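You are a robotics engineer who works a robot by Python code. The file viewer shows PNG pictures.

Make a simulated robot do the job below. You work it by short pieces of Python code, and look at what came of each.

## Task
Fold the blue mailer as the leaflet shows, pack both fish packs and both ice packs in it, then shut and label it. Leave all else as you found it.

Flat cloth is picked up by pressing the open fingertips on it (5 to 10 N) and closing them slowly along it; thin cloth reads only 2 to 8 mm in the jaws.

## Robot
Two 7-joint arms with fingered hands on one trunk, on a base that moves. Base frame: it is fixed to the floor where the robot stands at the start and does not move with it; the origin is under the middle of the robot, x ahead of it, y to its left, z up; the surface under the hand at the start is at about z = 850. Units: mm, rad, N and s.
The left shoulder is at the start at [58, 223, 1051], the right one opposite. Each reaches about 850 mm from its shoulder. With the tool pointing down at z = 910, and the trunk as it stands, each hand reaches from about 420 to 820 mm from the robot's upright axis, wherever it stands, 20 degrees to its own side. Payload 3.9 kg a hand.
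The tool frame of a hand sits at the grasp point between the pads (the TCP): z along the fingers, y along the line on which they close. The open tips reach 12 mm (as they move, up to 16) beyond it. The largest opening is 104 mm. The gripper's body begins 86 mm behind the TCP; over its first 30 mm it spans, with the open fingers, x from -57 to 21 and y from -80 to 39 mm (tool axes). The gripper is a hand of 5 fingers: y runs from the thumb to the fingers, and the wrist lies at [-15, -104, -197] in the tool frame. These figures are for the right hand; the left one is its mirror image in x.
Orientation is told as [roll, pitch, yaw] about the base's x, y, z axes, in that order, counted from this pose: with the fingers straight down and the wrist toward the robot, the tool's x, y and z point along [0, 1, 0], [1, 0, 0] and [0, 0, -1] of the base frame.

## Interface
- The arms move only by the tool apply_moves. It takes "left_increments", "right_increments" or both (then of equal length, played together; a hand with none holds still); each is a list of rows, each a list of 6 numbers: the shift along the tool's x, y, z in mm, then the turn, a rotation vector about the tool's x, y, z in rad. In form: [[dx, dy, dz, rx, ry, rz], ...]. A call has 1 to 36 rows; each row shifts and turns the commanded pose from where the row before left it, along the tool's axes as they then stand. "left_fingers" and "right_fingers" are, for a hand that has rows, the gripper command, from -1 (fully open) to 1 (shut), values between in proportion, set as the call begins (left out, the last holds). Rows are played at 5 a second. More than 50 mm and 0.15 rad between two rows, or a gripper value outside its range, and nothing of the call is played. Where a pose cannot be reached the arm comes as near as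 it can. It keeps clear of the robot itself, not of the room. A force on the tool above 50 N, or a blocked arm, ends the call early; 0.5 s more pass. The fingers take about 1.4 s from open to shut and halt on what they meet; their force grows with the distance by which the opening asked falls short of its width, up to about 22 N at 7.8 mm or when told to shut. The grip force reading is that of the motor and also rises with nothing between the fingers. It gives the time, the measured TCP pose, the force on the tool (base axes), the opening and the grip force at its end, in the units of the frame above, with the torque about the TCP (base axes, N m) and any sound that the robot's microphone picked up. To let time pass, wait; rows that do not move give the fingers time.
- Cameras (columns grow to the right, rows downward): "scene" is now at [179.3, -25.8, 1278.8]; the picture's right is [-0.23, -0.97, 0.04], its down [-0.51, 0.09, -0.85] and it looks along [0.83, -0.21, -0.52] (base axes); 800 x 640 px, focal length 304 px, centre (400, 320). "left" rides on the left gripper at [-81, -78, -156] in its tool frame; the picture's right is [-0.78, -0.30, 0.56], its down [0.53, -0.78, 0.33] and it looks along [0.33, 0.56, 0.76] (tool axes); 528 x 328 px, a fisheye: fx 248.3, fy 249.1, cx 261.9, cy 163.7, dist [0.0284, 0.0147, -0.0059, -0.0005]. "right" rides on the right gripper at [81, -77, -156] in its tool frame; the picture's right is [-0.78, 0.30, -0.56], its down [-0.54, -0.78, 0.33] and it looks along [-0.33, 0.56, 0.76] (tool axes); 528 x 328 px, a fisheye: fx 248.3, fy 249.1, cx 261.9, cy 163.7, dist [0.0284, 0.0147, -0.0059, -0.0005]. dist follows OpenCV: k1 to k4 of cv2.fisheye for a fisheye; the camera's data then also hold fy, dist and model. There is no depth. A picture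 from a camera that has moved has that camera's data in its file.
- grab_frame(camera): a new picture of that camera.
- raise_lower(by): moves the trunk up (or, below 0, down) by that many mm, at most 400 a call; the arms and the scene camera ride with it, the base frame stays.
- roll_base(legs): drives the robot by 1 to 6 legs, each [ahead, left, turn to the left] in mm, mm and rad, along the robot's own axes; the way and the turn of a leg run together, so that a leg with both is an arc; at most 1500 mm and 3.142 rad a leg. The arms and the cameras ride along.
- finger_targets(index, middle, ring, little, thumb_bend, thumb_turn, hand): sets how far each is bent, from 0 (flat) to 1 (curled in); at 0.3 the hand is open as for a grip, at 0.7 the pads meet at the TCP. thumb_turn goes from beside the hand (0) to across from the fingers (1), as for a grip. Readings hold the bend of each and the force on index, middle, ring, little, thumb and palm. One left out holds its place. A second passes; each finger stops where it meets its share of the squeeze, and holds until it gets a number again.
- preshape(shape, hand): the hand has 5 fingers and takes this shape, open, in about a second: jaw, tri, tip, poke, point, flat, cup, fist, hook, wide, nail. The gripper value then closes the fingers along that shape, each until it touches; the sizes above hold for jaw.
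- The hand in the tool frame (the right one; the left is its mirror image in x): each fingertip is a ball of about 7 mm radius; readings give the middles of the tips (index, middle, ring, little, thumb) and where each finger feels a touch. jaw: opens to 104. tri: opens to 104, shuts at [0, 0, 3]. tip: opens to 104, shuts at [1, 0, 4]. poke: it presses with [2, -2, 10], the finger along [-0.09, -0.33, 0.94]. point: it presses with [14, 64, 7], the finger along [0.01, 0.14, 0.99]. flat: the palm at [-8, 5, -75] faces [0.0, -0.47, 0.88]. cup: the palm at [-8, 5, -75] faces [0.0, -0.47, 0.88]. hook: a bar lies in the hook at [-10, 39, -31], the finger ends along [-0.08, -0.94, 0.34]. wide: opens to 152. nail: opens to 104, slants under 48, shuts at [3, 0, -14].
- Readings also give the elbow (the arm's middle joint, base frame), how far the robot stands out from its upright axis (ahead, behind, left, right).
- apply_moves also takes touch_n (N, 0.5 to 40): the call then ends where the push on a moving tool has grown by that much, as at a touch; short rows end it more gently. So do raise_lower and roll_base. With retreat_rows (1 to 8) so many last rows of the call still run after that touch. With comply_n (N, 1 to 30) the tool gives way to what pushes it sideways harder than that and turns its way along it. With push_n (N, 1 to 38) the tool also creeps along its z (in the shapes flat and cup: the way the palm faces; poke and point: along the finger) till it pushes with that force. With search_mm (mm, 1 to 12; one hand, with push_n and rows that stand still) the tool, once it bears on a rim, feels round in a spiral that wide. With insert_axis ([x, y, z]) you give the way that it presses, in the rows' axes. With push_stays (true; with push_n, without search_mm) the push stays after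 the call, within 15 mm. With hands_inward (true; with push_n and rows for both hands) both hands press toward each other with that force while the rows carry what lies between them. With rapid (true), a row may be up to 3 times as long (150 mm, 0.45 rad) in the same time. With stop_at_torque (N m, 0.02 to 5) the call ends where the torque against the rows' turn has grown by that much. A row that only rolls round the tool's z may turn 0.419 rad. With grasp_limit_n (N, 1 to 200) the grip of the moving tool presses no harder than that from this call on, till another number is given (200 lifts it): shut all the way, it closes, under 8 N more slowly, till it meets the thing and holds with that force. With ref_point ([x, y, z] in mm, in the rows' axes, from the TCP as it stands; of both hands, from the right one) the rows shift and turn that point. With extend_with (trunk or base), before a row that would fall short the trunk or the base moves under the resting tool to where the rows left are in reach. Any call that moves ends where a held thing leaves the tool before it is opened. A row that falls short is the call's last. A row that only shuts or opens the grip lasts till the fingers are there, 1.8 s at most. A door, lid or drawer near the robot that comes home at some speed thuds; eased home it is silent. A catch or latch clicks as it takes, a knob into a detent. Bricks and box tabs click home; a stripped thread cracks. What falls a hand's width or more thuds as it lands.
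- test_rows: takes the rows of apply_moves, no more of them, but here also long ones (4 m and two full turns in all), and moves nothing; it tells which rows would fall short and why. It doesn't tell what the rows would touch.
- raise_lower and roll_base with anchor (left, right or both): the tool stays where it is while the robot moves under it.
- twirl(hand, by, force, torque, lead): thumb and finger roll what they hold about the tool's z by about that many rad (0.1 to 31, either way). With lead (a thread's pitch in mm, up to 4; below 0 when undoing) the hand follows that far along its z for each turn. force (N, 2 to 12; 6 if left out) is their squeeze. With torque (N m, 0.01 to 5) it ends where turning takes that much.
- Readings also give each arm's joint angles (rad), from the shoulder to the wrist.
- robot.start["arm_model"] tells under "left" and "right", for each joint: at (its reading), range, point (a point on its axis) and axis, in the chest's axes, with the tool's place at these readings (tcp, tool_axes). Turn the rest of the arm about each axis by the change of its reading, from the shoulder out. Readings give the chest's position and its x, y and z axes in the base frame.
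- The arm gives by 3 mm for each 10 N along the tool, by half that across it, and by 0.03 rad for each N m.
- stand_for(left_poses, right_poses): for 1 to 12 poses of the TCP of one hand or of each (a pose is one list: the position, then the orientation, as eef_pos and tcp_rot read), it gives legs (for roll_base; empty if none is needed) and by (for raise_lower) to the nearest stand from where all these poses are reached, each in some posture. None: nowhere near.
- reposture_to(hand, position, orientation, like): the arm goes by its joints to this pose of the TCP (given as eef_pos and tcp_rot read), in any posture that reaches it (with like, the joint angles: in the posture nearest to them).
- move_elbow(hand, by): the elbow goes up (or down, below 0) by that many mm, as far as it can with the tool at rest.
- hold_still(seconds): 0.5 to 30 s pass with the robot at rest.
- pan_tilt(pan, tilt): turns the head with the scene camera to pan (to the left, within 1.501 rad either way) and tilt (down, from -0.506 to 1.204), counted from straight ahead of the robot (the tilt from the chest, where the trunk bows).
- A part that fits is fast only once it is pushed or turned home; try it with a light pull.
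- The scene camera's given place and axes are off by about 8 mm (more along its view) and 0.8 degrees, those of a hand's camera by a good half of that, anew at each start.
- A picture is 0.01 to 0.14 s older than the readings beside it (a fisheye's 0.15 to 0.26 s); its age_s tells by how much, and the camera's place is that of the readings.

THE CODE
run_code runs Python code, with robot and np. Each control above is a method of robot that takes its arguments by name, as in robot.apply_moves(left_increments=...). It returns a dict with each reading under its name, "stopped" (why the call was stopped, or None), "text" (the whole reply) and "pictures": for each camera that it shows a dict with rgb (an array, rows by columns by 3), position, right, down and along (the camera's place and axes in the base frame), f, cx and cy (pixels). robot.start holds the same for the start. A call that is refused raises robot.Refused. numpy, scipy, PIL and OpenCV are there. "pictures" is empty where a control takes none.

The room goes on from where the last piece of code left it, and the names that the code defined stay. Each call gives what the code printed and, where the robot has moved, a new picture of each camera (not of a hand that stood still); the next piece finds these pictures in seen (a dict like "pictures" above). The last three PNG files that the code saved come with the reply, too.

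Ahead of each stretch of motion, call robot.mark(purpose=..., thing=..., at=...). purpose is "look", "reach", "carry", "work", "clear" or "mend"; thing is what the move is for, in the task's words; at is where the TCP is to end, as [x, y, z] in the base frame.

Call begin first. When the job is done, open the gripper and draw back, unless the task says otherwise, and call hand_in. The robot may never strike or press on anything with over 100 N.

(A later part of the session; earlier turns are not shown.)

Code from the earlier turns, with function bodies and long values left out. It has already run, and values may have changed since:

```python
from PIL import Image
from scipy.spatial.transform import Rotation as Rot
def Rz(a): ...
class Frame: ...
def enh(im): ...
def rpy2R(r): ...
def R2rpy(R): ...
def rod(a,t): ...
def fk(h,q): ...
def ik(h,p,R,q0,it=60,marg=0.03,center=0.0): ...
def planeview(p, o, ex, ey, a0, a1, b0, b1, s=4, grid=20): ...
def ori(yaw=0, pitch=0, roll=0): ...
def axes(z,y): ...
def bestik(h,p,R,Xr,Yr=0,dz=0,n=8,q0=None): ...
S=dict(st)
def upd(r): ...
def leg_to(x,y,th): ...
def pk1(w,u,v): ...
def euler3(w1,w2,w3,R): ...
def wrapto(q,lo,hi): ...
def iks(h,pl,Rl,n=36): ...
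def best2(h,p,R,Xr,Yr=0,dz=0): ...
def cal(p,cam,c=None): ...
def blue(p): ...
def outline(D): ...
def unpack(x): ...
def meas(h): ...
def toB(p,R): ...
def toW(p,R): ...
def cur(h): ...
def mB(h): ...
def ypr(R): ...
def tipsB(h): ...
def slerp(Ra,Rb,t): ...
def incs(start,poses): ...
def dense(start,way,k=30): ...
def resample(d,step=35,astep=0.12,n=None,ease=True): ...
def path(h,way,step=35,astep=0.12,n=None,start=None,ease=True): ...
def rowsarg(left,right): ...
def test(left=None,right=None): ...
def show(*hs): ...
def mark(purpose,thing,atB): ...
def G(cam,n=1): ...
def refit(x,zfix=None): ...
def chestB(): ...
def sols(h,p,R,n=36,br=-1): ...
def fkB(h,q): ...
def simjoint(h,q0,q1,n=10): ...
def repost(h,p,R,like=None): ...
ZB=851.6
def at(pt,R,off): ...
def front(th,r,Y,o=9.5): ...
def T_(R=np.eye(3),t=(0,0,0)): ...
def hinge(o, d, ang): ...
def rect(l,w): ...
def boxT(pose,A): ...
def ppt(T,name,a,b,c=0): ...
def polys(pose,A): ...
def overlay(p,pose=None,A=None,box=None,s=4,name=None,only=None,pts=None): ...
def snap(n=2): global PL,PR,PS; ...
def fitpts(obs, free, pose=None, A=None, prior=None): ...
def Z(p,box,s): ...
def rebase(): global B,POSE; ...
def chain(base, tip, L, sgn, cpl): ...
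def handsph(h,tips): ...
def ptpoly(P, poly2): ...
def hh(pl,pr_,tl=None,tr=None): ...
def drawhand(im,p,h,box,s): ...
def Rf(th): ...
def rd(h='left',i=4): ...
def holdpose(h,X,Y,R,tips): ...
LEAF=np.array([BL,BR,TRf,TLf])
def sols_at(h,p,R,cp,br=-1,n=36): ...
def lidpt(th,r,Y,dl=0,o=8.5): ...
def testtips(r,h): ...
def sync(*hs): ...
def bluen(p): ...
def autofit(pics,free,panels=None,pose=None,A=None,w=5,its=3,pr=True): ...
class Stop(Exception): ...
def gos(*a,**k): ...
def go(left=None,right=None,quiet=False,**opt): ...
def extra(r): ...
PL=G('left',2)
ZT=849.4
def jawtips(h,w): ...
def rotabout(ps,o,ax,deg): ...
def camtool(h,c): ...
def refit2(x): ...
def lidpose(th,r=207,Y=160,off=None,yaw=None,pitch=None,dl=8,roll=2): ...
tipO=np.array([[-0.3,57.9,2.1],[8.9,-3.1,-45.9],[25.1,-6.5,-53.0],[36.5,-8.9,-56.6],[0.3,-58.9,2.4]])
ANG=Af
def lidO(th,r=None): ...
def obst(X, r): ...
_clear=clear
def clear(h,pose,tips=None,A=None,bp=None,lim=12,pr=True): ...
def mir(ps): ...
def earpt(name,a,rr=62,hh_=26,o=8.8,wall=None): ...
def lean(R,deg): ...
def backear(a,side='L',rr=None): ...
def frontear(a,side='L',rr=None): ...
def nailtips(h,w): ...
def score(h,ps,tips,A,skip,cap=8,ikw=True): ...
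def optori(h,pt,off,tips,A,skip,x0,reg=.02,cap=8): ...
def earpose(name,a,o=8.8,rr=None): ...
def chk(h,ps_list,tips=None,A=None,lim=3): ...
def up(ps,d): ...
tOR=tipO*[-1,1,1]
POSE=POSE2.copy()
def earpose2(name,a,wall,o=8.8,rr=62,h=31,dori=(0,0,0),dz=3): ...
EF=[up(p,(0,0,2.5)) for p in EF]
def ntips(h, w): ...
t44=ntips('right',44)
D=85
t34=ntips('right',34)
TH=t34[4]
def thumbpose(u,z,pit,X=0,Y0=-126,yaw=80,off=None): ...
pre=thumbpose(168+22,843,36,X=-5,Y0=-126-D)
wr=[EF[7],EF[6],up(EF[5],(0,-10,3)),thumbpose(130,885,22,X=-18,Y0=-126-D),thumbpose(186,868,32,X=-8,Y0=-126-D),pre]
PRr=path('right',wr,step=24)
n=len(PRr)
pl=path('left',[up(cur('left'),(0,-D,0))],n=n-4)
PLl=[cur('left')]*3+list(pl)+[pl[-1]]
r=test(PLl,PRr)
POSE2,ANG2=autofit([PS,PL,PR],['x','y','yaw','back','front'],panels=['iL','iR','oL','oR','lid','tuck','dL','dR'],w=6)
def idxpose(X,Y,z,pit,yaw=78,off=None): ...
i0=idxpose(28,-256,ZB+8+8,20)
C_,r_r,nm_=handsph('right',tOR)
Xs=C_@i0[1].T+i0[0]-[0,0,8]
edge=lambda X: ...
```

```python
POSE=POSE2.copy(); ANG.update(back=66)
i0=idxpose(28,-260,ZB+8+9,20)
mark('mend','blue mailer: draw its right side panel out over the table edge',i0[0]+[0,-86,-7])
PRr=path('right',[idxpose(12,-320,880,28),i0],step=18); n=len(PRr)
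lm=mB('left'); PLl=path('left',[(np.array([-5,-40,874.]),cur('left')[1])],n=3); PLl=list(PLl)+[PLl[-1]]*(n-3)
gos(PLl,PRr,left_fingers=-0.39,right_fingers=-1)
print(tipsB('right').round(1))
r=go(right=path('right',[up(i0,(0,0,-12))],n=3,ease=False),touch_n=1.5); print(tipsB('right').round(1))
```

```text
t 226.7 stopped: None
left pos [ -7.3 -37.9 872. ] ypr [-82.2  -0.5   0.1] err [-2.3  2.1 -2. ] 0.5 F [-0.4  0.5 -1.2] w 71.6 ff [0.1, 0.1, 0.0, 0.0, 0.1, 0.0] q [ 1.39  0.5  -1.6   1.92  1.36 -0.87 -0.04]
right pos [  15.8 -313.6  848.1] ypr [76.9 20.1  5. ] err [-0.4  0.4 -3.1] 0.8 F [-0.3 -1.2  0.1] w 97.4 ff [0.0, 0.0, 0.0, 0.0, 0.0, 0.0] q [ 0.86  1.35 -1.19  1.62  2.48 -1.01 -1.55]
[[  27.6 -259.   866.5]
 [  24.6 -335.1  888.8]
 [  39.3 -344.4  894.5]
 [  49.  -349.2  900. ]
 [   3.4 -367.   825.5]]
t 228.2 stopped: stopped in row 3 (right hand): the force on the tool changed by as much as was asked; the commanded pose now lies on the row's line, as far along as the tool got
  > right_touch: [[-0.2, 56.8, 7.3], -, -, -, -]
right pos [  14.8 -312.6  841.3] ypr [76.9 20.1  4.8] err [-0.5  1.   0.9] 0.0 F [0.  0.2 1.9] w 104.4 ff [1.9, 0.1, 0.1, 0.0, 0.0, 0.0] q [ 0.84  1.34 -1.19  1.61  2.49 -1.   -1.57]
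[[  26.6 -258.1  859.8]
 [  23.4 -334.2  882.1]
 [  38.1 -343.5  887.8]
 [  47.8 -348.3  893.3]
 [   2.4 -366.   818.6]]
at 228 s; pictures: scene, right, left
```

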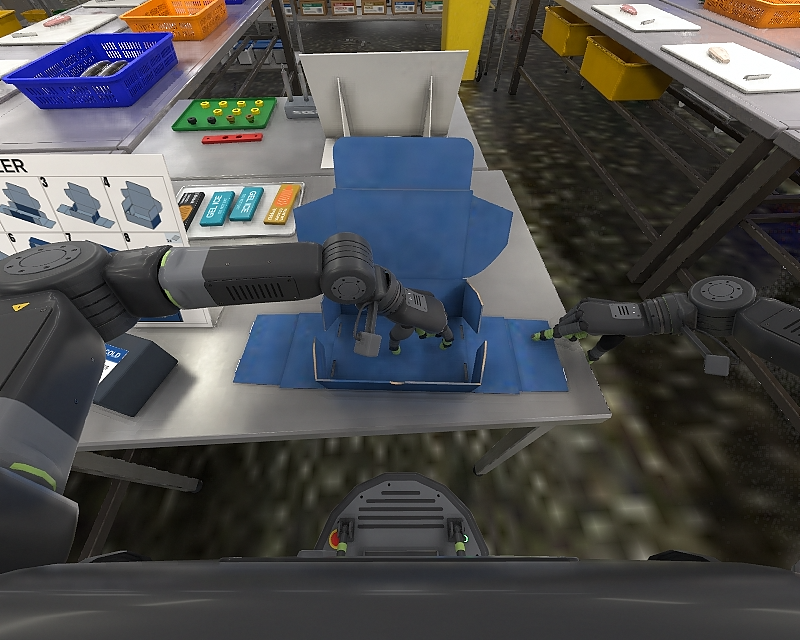

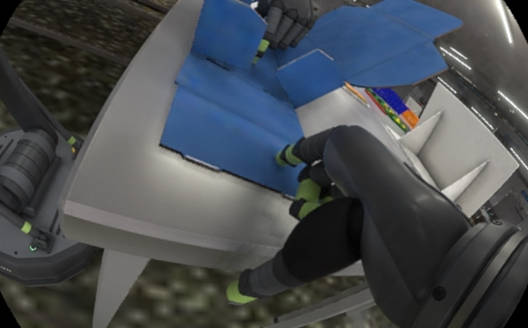

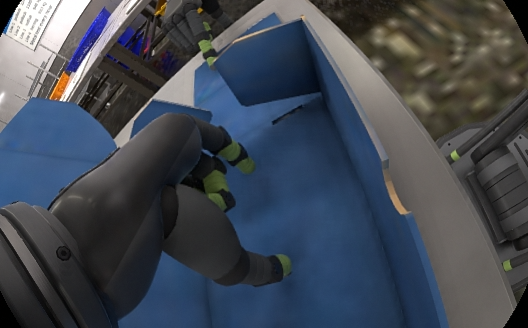

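```python
c=cur('right')
gos(right=path('right',[up(c,(0,-6,-1.2)),up(c,(0,-86,-1.2))],n=7))
print(tipsB('right').round(1),tipsB('left').round(1))
snap(2); P0=POSE.copy(); P0[1]=-84
POSE2,ANG2=autofit([PS,PL,PR],['x','y','yaw','back'],panels=['iL','iR','oL','oR','lid','tuck','dL','dR'],pose=P0,w=8)
overlay(PS,POSE2,ANG2,(240,110,720,440),3,'s.png')
Image.fromarray(np.vstack([overlay(PL,POSE2,ANG2,s=2),overlay(PR,POSE2,ANG2,s=2)])).save('h.png')
```

```text
t 230.2 stopped: None
  > right_touch: [[0.0, 53.7, 7.5], -, -, -, -]
right pos [  13.  -398.7  840.3] ypr [77.  20.3  4.9] err [-2.4  0.9  1.1] 0.3 F [0.3 1.3 4.8] w 96.9 ff [4.5, 0.0, 0.1, 0.0, 0.0, 0.1] q [ 0.81  1.36 -1.13  1.36  2.56 -1.24 -1.73]
[[  25.1 -346.5  856.9]
 [  21.7 -420.4  881. ]
 [  36.4 -429.7  886.7]
 [  46.1 -434.5  892.1]
 [   0.7 -452.1  817.5]] [[ -1.6 -80.2 867.1]
 [  1.3 -32.5 919.5]
 [ 16.6 -27.6 927.1]
 [ 27.8 -24.5 932.7]
 [-13.9   6.1 869.4]]
autofit 102 med 0.53 {'x': -4.8, 'y': -82.7, 'yaw': 0.5, 'back': 65.2}
at 232 s; pictures: scene, right, s.png, h.png
```

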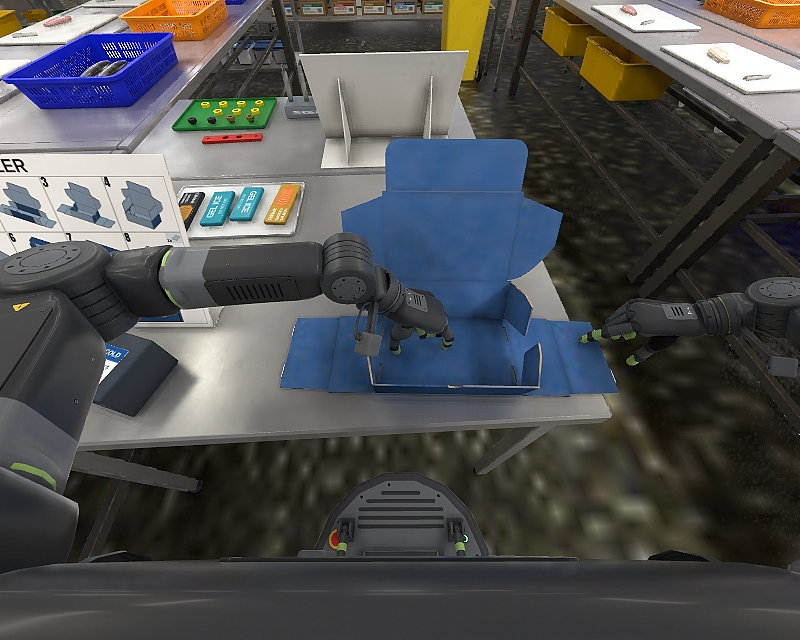

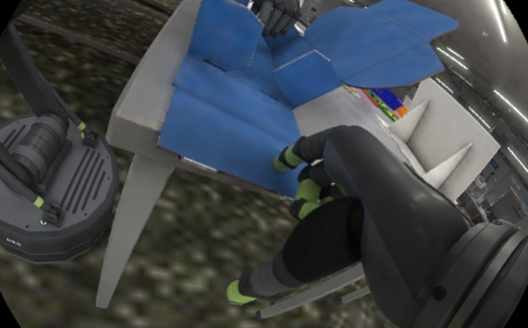

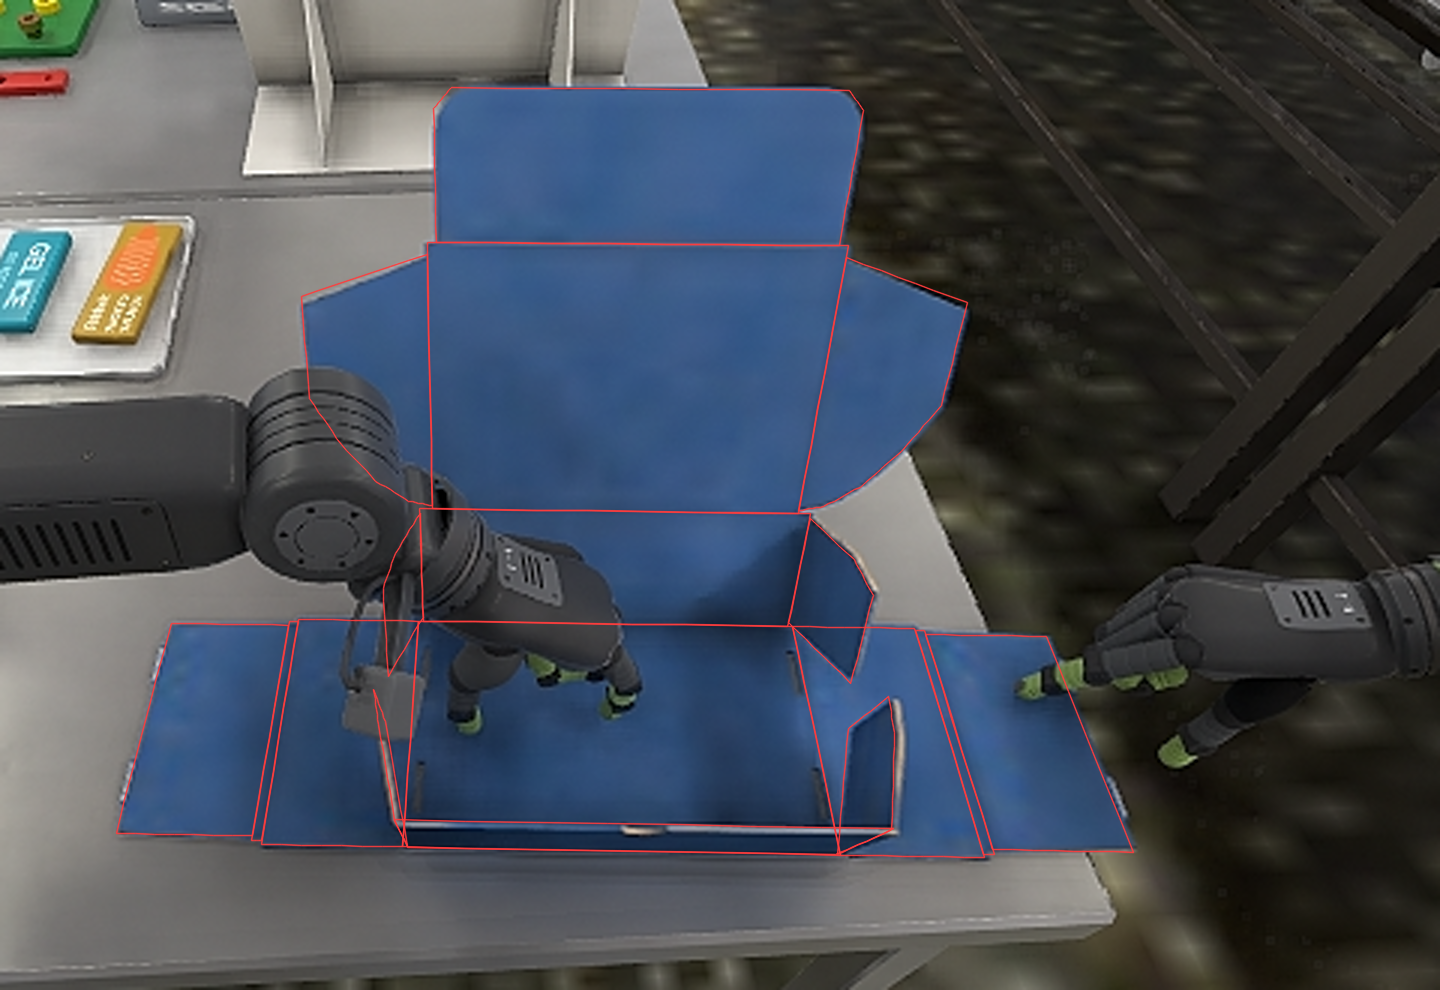

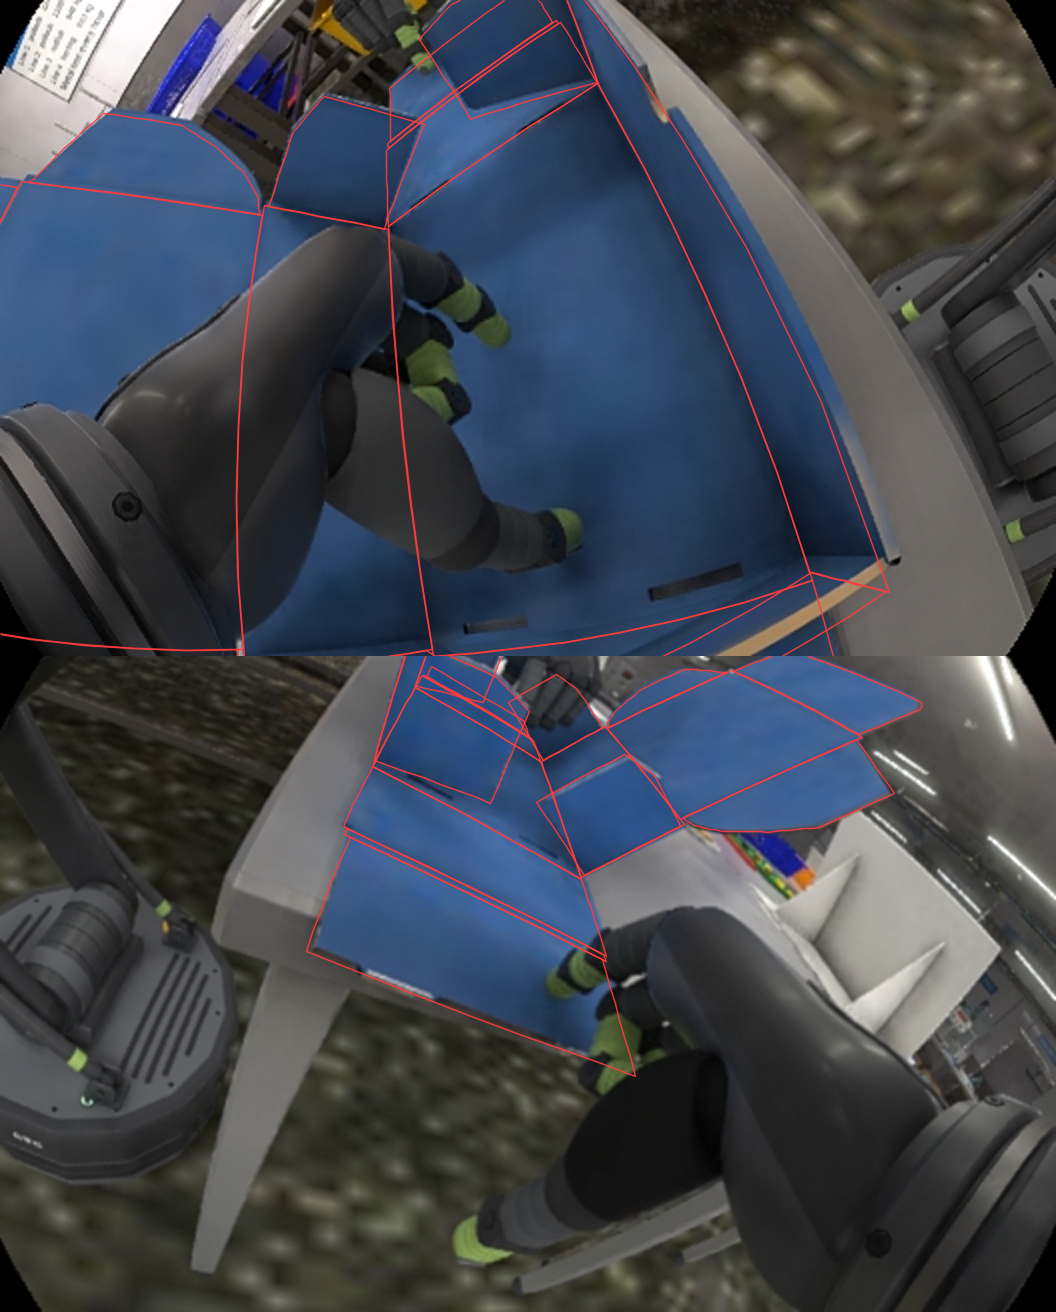

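```python
def shiftB():
    global LEAF
    rebase()
POSE,ANG=POSE2.copy(),dict(ANG,back=65.5,fR=77,bR=75); rebase()
def side(al,be,r2,off):
    a,b,c=np.radians([al,al+be/2,al+be]); p=82*np.array([np.cos(a),np.sin(a)])+6*np.array([np.cos(b),np.sin(b)])+r2*np.array([np.cos(c),np.sin(c)])+off*np.array([np.sin(c),-np.cos(c)])
    return p[0],850.6+p[1]
TH=np.array([2.1,-24.6,-15]); t34[4]=TH; t34[0]=[2.5,24.1,-14]
def hookpose(al,be,pit,r2=69,X=-3,dz=2.5,yaw=80):
    u,z=side(al,be,r2,10.5); return thumbpose(u,z+dz,pit,X=X,yaw=yaw)
c=cur('right')
h0=thumbpose(190,839,36,X=0); h1=thumbpose(157,838.7,36,X=-3)
PA=[up(c,(0,-2,9))]+list(path('right',[h0],n=5,start=up(c,(0,-2,9))))+list(path('right',[h1],n=4,start=h0))
PB=[(0,0,28),(0,8,16),(0,25,-1),(0,45,-21),(0,72,-48)]
for al,be,pit in PB:
    ps=hookpose(al,be,pit,dz=0); print(al,be,ps[0].round(),round(sols('right',*ps)[0][0],2),hh(mB('left'),ps,None,t34),end=' '); o=clear('right',ps,t34,dict(ANG,oR=al,iR=be),lim=8)
PC=[(15,66,-46),(30,63,-42),(45,62,-38),(62,62,-34)]
for al,be,pit in PC:
    ps=hookpose(al,be,pit,r2=66,dz=0); print(al,be,ps[0].round(),round(sols('right',*ps)[0][0],2),hh(mB('left'),ps,None,t34),end=' '); o=clear('right',ps,t34,dict(ANG,oR=al,iR=be),lim=8)
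PBp=path('right',[hookpose(*k) for k in PB],step=12,astep=.1,start=h1); print(len(PA),len(PBp)); test(right=PA+list(PBp));
```

```text
B [ 576.87 -330.48    0.  ] -21.579646774624184
0 0 [   3. -255.  838.] 0.6 (194, 'index1', 'index1')    right table/thumb2:-28, table/thumb3:-28, iR/thumb3:1, iR/index3:2, iR/thumb2:4, table/index3:5, table/thenar:6, iR/middle2:6, iR/middle3:6
0 8 [   3. -257.  842.] 0.69 (185, 'index1', 'index1')    right table/thumb2:-14, table/thumb3:-14, iR/index3:-1, iR/thumb3:1, iR/thumb2:3, iR/middle2:5, iR/middle3:5, table/index3:6, iR/ring2:7
0 25 [   3. -257.  856.] 0.69 (174, 'index1', 'index1')    right iR/index3:-1, iR/thumb3:1, iR/thumb2:3, iR/middle2:5, iR/middle3:5, iR/ring2:7, iR/ring3:7, iR/index2:8
0 45 [   3. -253.  872.] 0.52 (162, 'index1', 'index1')    right iR/index3:-1, iR/thumb3:1, iR/thumb2:3, iR/middle2:5, iR/middle3:5, iR/ring2:8, iR/ring3:8, iR/index2:8
0 72 [   3. -239.  889.] 0.42 (129, 'index1', 'palm')    right iR/index3:-1, iR/thumb3:1, iR/thumb2:2, iR/middle2:5, iR/middle3:5, bR/palm:8, iR/ring2:8, iR/ring3:8, iR/index2:8
15 66 [   3. -224.  912.] 0.41 (119, 'index1', 'palm')    right bR/palm:-3, bR/ring1:-1, iR/thumb3:1, iR/thumb2:3, bR/little1:6, bR/middle1:6, iR/index3:8
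30 63 [   3. -199.  936.] 0.4 (108, 'index1', 'index1')    right iR/thumb3:0, iR/thumb2:7
45 62 [   3. -167.  954.] 0.4 (84, 'index1', 'index1')    right iR/thumb3:0, iR/ring2:7, iR/ring3:7
62 62 [   3. -125.  964.] 0.42 (52, 'index1', 'index1')    right iR/thumb3:0, iR/ring2:3, iR/ring3:3, iR/middle3:7, iR/little2:8, iR/little3:8
10 16
every row is in reach
right fingertips at the last pose, as now bent (base frame): [[511.0, -527.0, 849.0], [511.0, -528.0, 927.0], [526.0, -531.0, 936.0], [537.0, -533.0, 942.0], [467.0, -588.0, 934.0]]
at 234 s; pictures: scene
```

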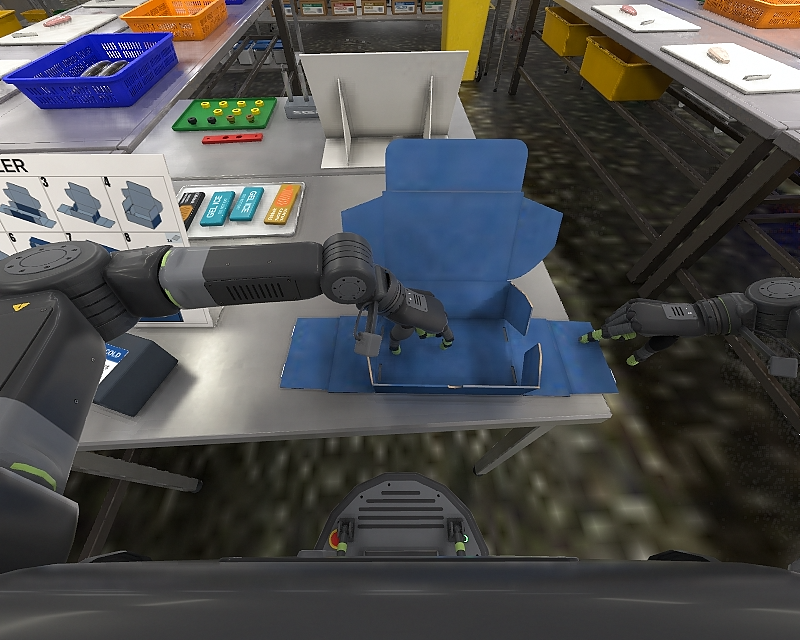

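```python
lc=cur('left'); psHL=(np.array([0,45,855.5]),ori(-82,0,0))
PLl=list(path('left',[psHL],n=5)); PLl+= [PLl[-1]]*(len(PA)-5)
mark('reach','right side wall of the mailer',h1[0])
gos(PLl,PA,right_fingers=0.346)
print(tipsB('right').round(1))
snap(2)
overlay(PS,POSE,ANG,(400,230,720,440),4,'s.png'); overlay(PR,POSE,ANG,s=2.5,name='h.png');
```

```text
t 236.7 stopped: None
  > left_touch: [[-3.6, 48.6, 10.8], -, -, -, [-3.4, -49.7, 11.0]]
  > right_touch: [-, -, -, -, [-0.9, -37.6, -41.7]]
left pos [ -0.6  42.7 864.3] ypr [-82.1  -0.2  -0.1] err [-0.6 -2.3  8.8] 0.2 F [-0.1  0.6 15.3] w 73.5 ff [4.2, 0.0, 0.0, 0.0, 11.0, 0.1] q [ 1.37  0.5  -1.6   1.91  1.34 -0.86 -0.04]
right pos [   2.8 -255.9  842.8] ypr [77.7 35.2  6.9] err [-0.6 -1.1  2.2] 0.3 F [-0.9 -5.   0.2] w 33.5 ff [0.1, 0.1, 0.0, 0.1, 4.2, 0.1] q [ 0.64  1.3  -1.04  1.39  2.78 -1.26 -1.87]
[[   5.6 -244.3  868.1]
 [  11.3 -287.2  876.8]
 [  26.1 -297.2  880.3]
 [  38.  -304.   885. ]
 [  -4.2 -284.4  840.8]]
at 237 s; pictures: scene, right, left, s.png, h.png
```

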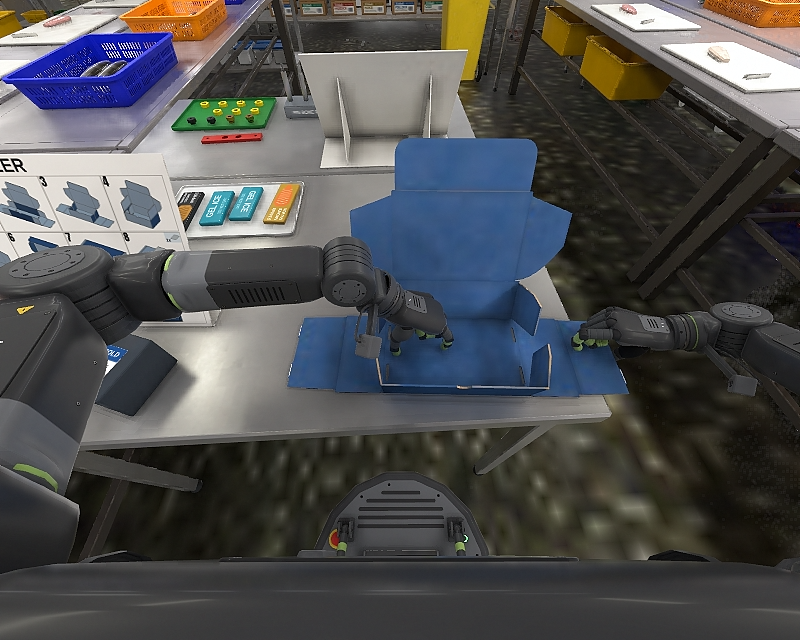

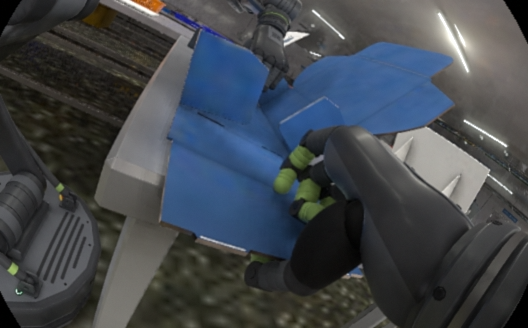

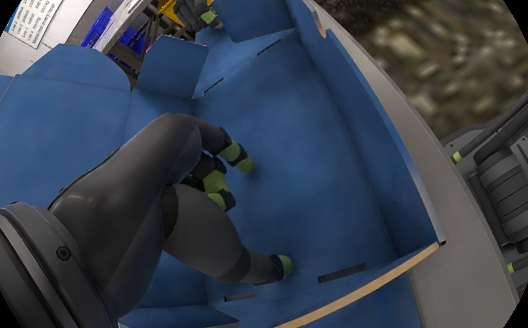

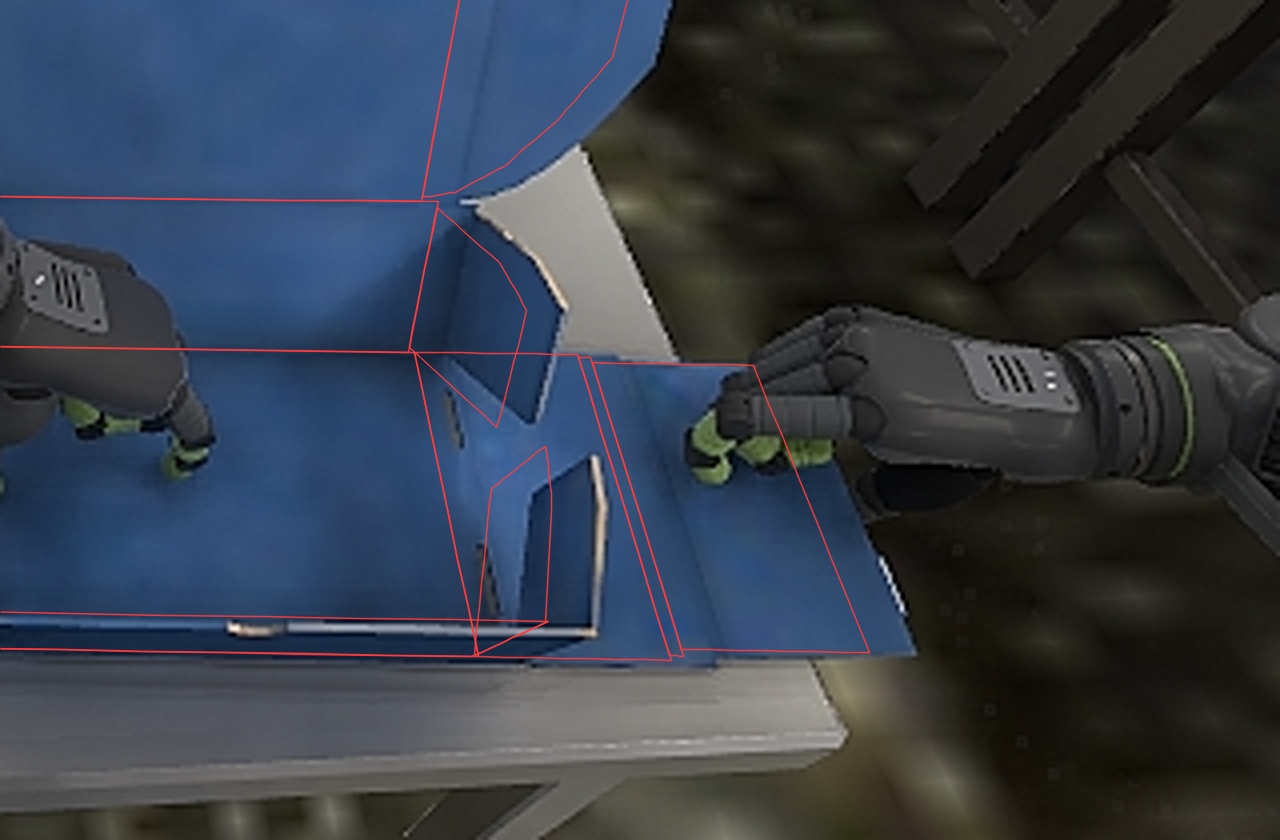

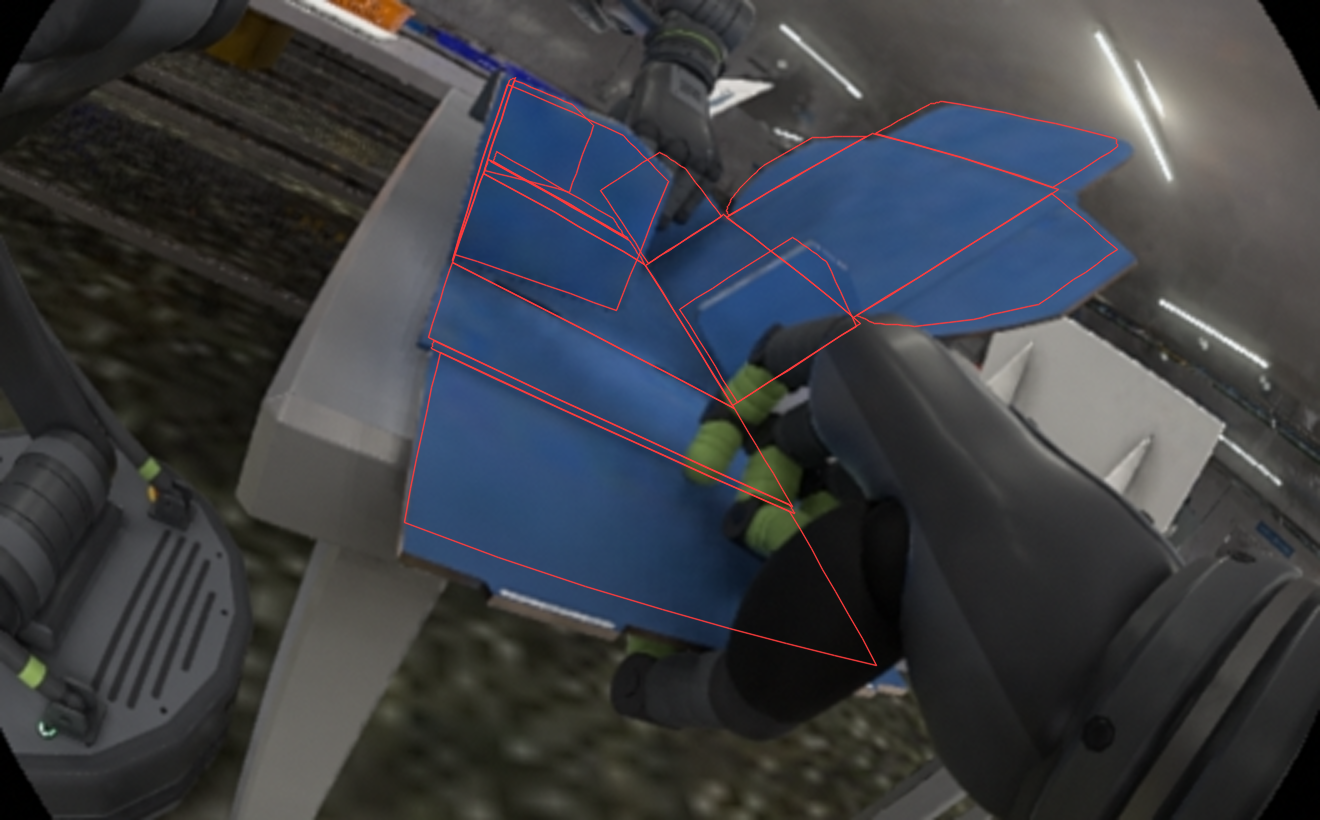

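```python
P0=POSE.copy(); P0[1]=-13
POSE2,ANG2=autofit([PS,PL,PR],['x','y','yaw','back'],panels=['iL','oL','oR','lid','tuck','dL','dR','bR'],pose=P0,w=6)
Image.fromarray(np.vstack([overlay(PL,POSE2,ANG2,s=2),overlay(PR,POSE2,ANG2,s=2)])).save('h.png')
p,R=mB('right'); print('touch',R@np.array([-0.9,-37.6,-41.7])+p)
```

```text
autofit 88 med 0.33 {'x': -1.2, 'y': -16.1, 'yaw': -0.4, 'back': 65.4}
touch [  -3.04 -310.48  854.88]
at 237 s; pictures: h.png
```

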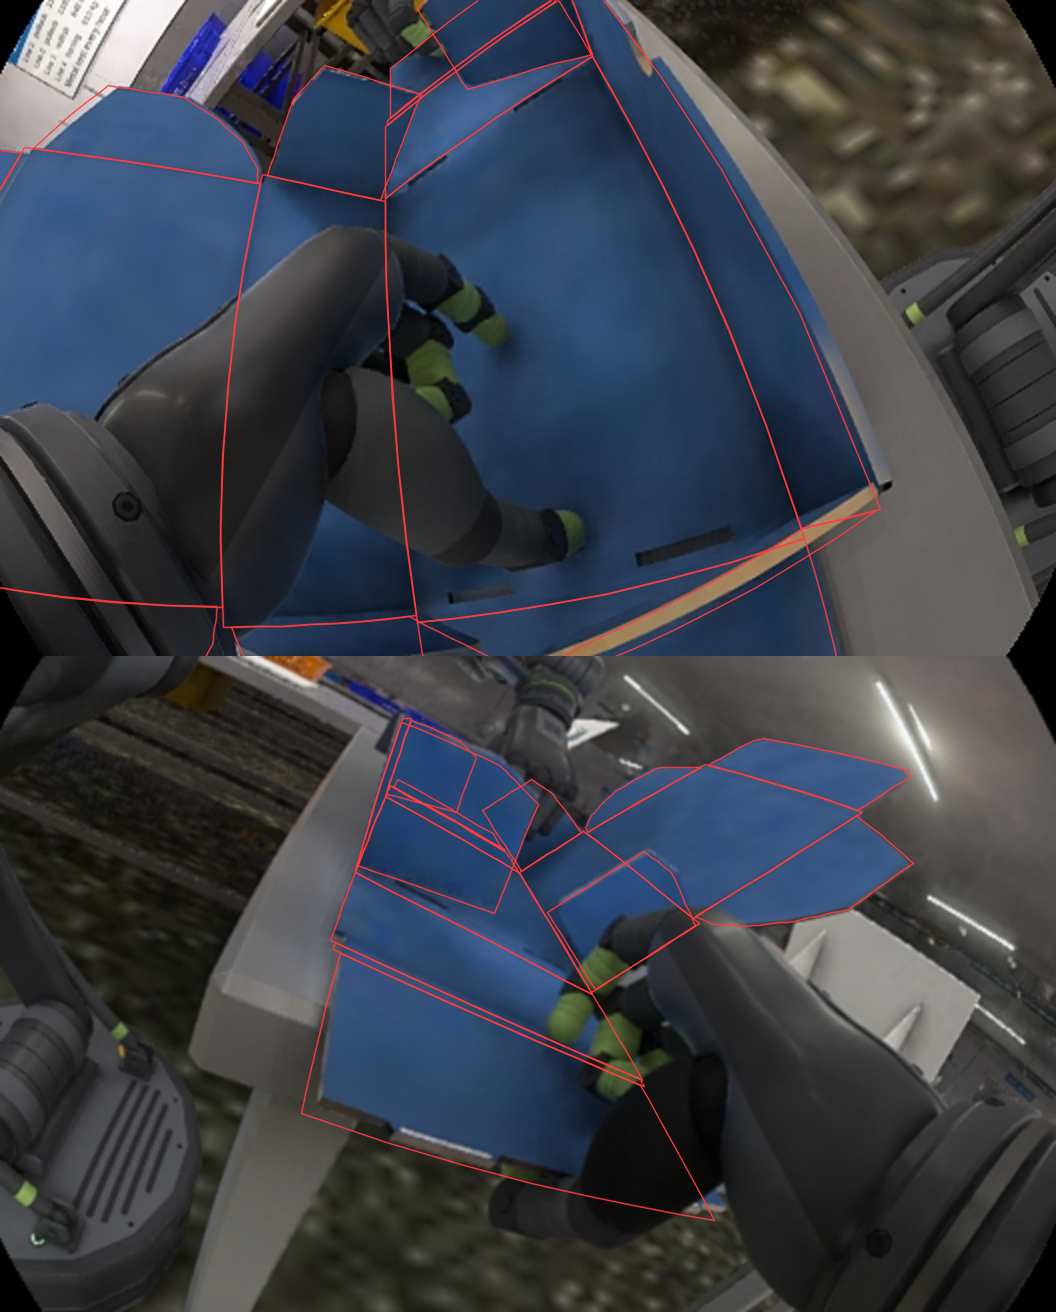

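```python
POSE=POSE2.copy(); rebase(); show()
PB=[(0,0,29),(0,8,16),(0,25,-1),(0,45,-21),(0,72,-48)]
PBp=path('right',[hookpose(*k,r2=68,dz=1.5) for k in PB],step=12,astep=.1)
mark('work','right inner wall of the mailer',PBp[-1][0])
gos(right=list(PBp)+[PBp[-1]]*3); show('left')
print(tipsB('right').round(1))
snap(2); A_=dict(ANG,oR=0,iR=72)
overlay(PS,POSE,A_,(400,200,720,440),4,'s.png'); Image.fromarray(np.vstack([overlay(PL,POSE,A_,s=2),overlay(PR,POSE,A_,s=2)])).save('h.png')
```

```text
B [ 569.79 -345.03    0.  ] -22.01382818602258
left pos [  0.2  58.9 864.3] ypr [-81.7  -0.2  -0.1] err [-0.6 -2.3  8.8] 0.2 F [-0.1  0.6 15.3] w 73.5 ff [4.2, 0.0, 0.0, 0.0, 11.0, 0.1] q [ 1.37  0.5  -1.6   1.91  1.34 -0.86 -0.04]
right pos [   5.8 -239.8  842.8] ypr [78.2 35.2  6.9] err [-0.6 -1.1  2.2] 0.3 F [-0.9 -5.   0.2] w 33.5 ff [0.1, 0.1, 0.0, 0.1, 4.2, 0.1] q [ 0.64  1.3  -1.04  1.39  2.78 -1.26 -1.87]
t 241.0 stopped: None
  > left_mean force: [-0.11, -0.1, 15.67]
  > left_touch: [[-4.5, 47.1, 11.0], -, -, -, [-4.1, -49.9, 11.1]]
  > right_mean force: [0.15, -1.48, 0.99]
  > right_touch: [[5.1, 19.9, -7.9], -, -, -, [1.3, -22.9, -20.7]]
right pos [   1.2 -238.   889.7] ypr [ 75.  -46.9 -10.8] err [-2.1  1.1  0.4] 0.4 F [ 0.7 -1.8  0.5] w 34.0 ff [0.8, 0.0, 0.0, 0.0, 2.0, 0.0] q [ 1.11  1.06 -1.16  2.11  1.14 -1.76 -0.45]
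left pos [  1.2  60.3 864.3] ypr [-81.8   0.3  -0.1] err [ 0.4 -0.9  8.8] 0.4 F [ 0.6  0.6 14.7] w 71.9 ff [7.2, 0.1, 0.0, 0.0, 7.9, 0.0] q [ 1.37  0.5  -1.6   1.91  1.34 -0.85 -0.05]
[[   4.2 -211.5  880.9]
 [  10.1 -207.7  924.5]
 [  25.  -205.5  934.8]
 [  36.9 -201.6  942. ]
 [  -3.8 -243.8  917.6]]
at 241 s; pictures: scene, right, s.png, h.png
```

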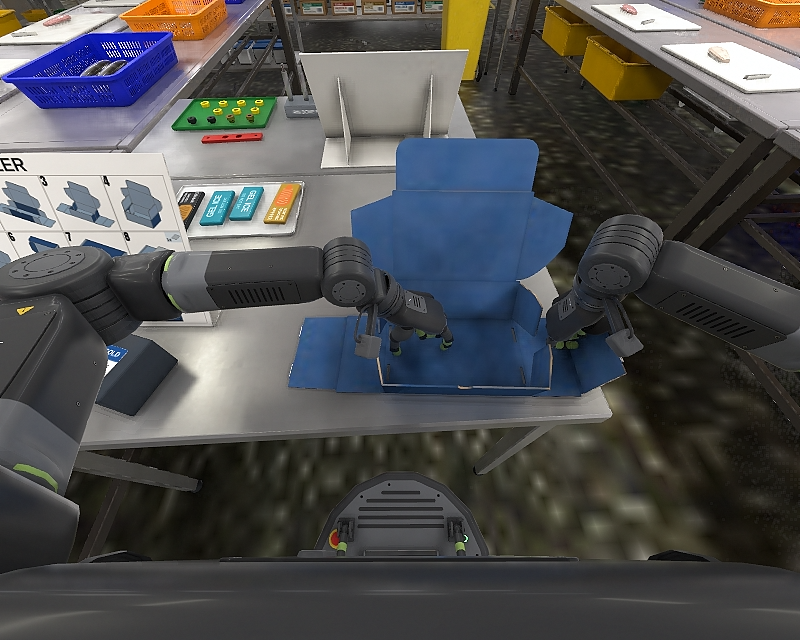

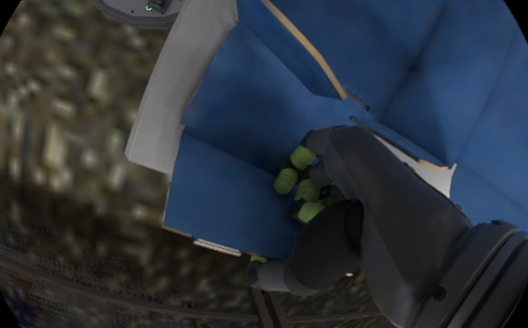

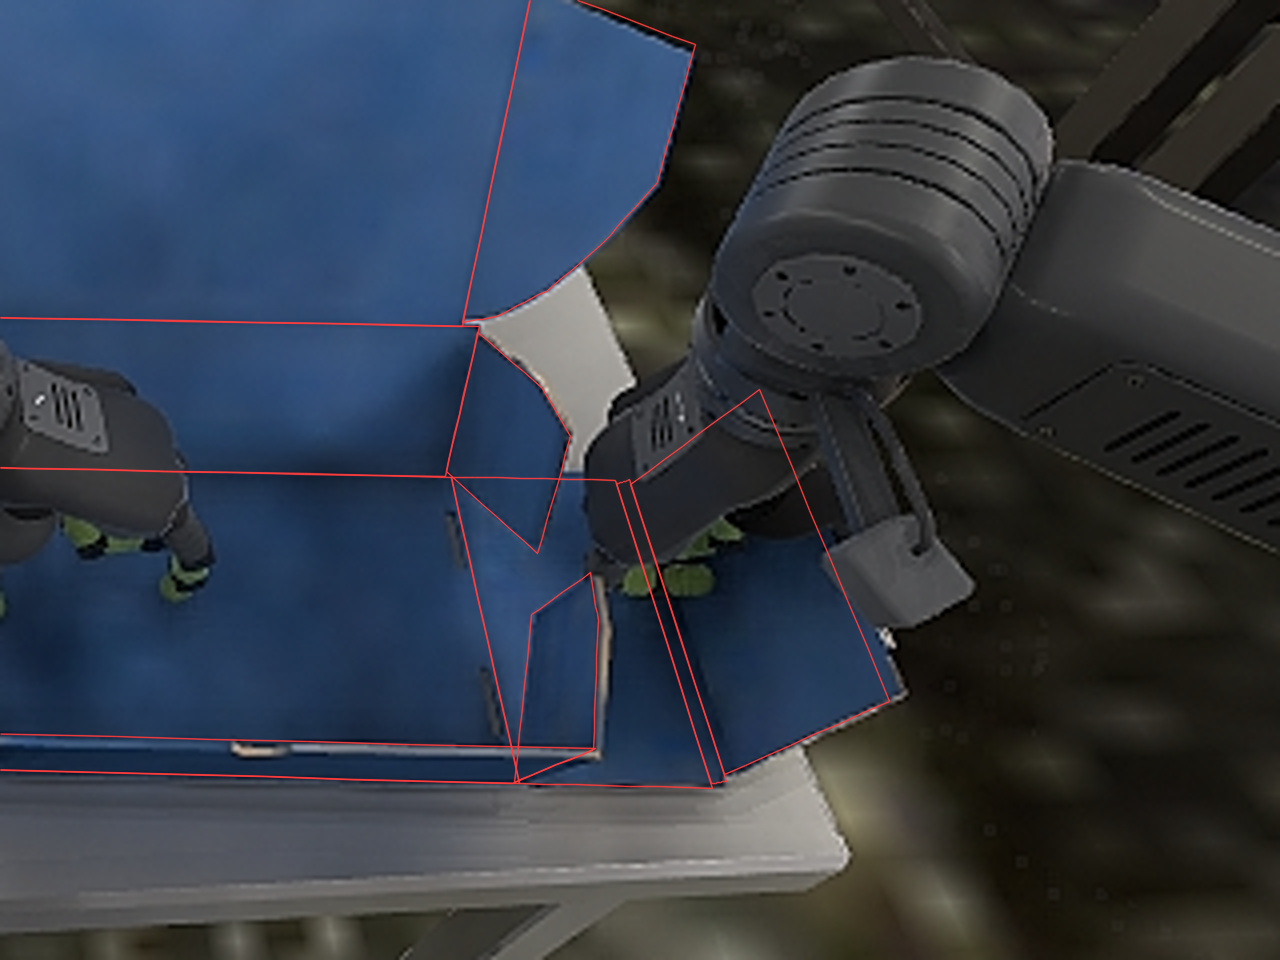

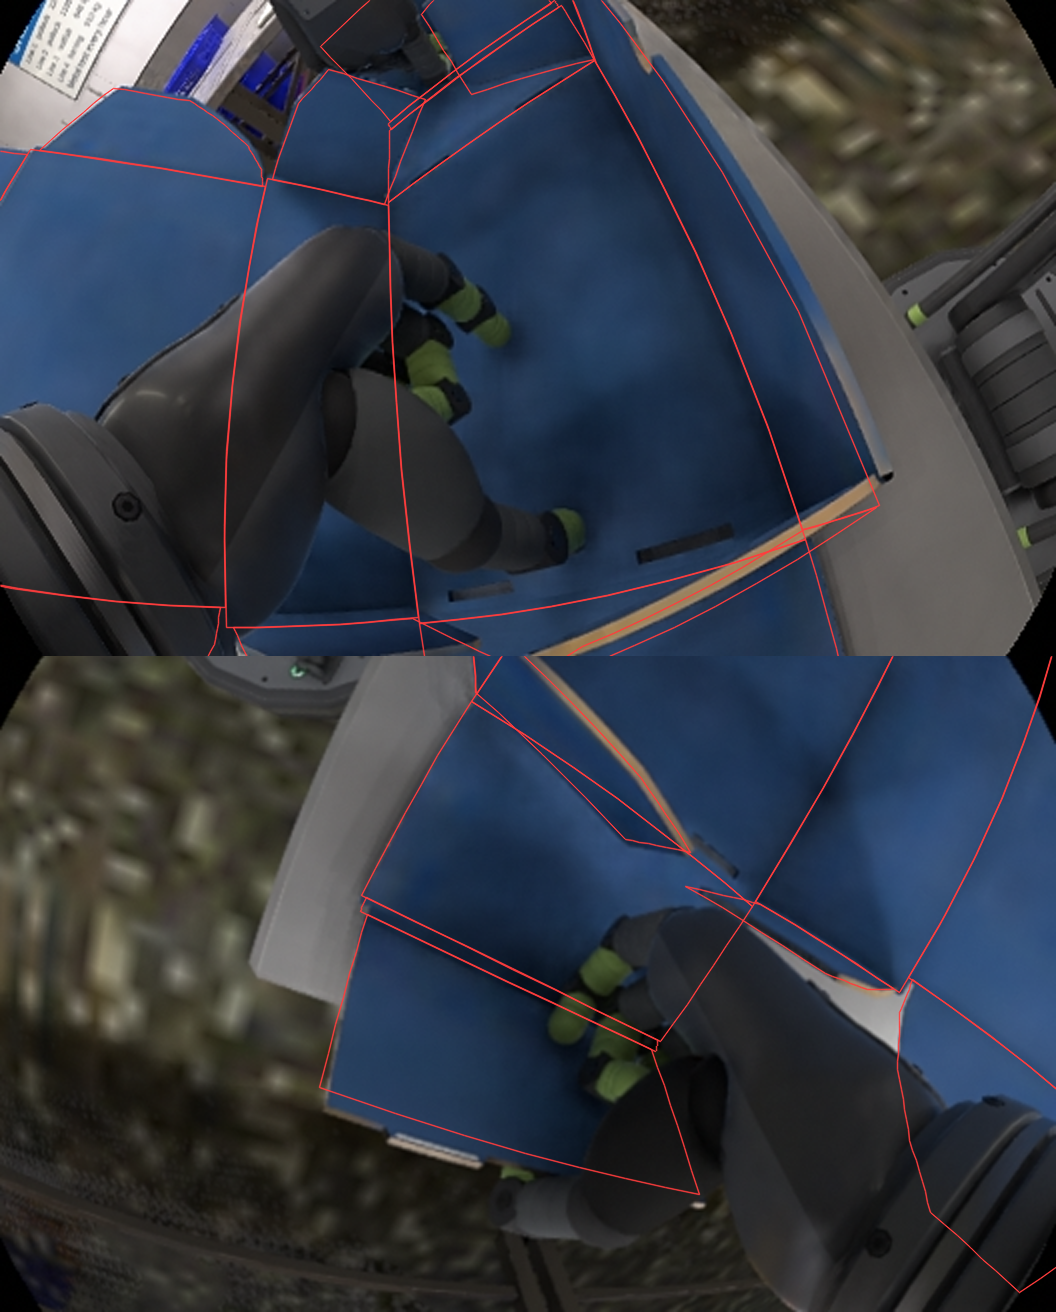

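```python
def hookpose(al,be,pit,r2=69,X=-3,dz=1.5,yaw=80,off=8.5):
    u,z=side(al,be,r2,off); return thumbpose(u,z+dz,pit,X=X,yaw=yaw)
PC=[(12,67,-34,67),(30,64,-24,65),(50,62,-13,63),(70,62,-2,61),(91,62,10,59)]
ok=True
for al,be,pit,r2 in PC:
    ps=hookpose(al,be,pit,r2=r2); d=hh(mB('left'),ps,None,t34); ok&=d[0]>15
    print(al,be,ps[0].round(),round(sols('right',*ps)[0][0],2),d,end=' '); o=clear('right',ps,t34,dict(ANG,oR=al,iR=be),lim=8)
PCp=path('right',[hookpose(a,b,p,r2=r) for a,b,p,r in PC],step=15,astep=.1); print(len(PCp))
if ok:
    mark('work','right side wall of the mailer',PCp[-1][0])
    gos(right=list(PCp)+[PCp[-1]]*4); show('left'); print(tipsB('right').round(1))
    snap(2); A_=dict(ANG,oR=91,iR=62,fR=90,bR=90)
    overlay(PS,POSE,A_,(380,200,700,440),4,'s.png'); Image.fromarray(np.vstack([overlay(PL,POSE,A_,s=2),overlay(PR,POSE,A_,s=2)])).save('h.png')
```

```text
12 67 [   3. -220.  912.] 0.42 (142, 'index1', 'index1')    right iR/thumb3:-2, iR/thumb2:6, bR/ring1:7
30 64 [   3. -188.  940.] 0.42 (120, 'index1', 'index1')    right iR/thumb3:-1
50 62 [   3. -144.  962.] 0.42 (97, 'palm', 'index1')    right iR/thumb3:-1, iR/ring2:2, iR/ring3:2, iR/middle3:6, iR/middle2:7, iR/little2:7, iR/little3:7
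70 62 [  3. -95. 970.] 0.41 (68, 'palm', 'index1')    right iR/thumb3:-1, iR/middle2:2, iR/middle3:2, iR/ring2:4, iR/ring3:4
91 62 [  3. -47. 963.] 0.41 (37, 'palm', 'index2')    right iR/thumb3:-1, iR/thumb2:5
17
t 245.8 stopped: None
  > left_mean force: [0.79, 0.09, 15.48]
  > left_touch: [[-3.6, 46.8, 11.3], -, -, -, [-3.8, -49.1, 10.8]]
  > right_mean force: [-0.67, -2.83, 11.17]
  > right_touch: [-, -, -, -, [0.9, -15.6, -8.5]]
right pos [  1.3 -45.8 963.1] ypr [79.8  9.6  1.7] err [-2.1  0.7  0.2] 0.3 F [-0.9 -0.5  1.3] w 32.5 ff [0.0, 0.0, 0.1, 0.0, 1.7, 0.1] q [ 0.96  1.06 -0.85  2.12  1.76 -1.11 -0.48]
left pos [  1.6  60.6 864.5] ypr [-81.8   0.1   0.2] err [ 0.9 -0.6  9. ] 0.4 F [ 0.5  0.6 15. ] w 71.9 ff [7.0, 0.1, 0.0, 0.0, 7.7, 0.0] q [ 1.37  0.5  -1.6   1.91  1.34 -0.85 -0.04]
[[   4.2  -24.2  980.7]
 [  10.   -59.  1007.3]
 [  24.4  -66.5 1015.5]
 [  36.7  -70.4 1022. ]
 [  -6.6  -69.3  975.6]]
at 246 s; pictures: scene, right, s.png, h.png
```

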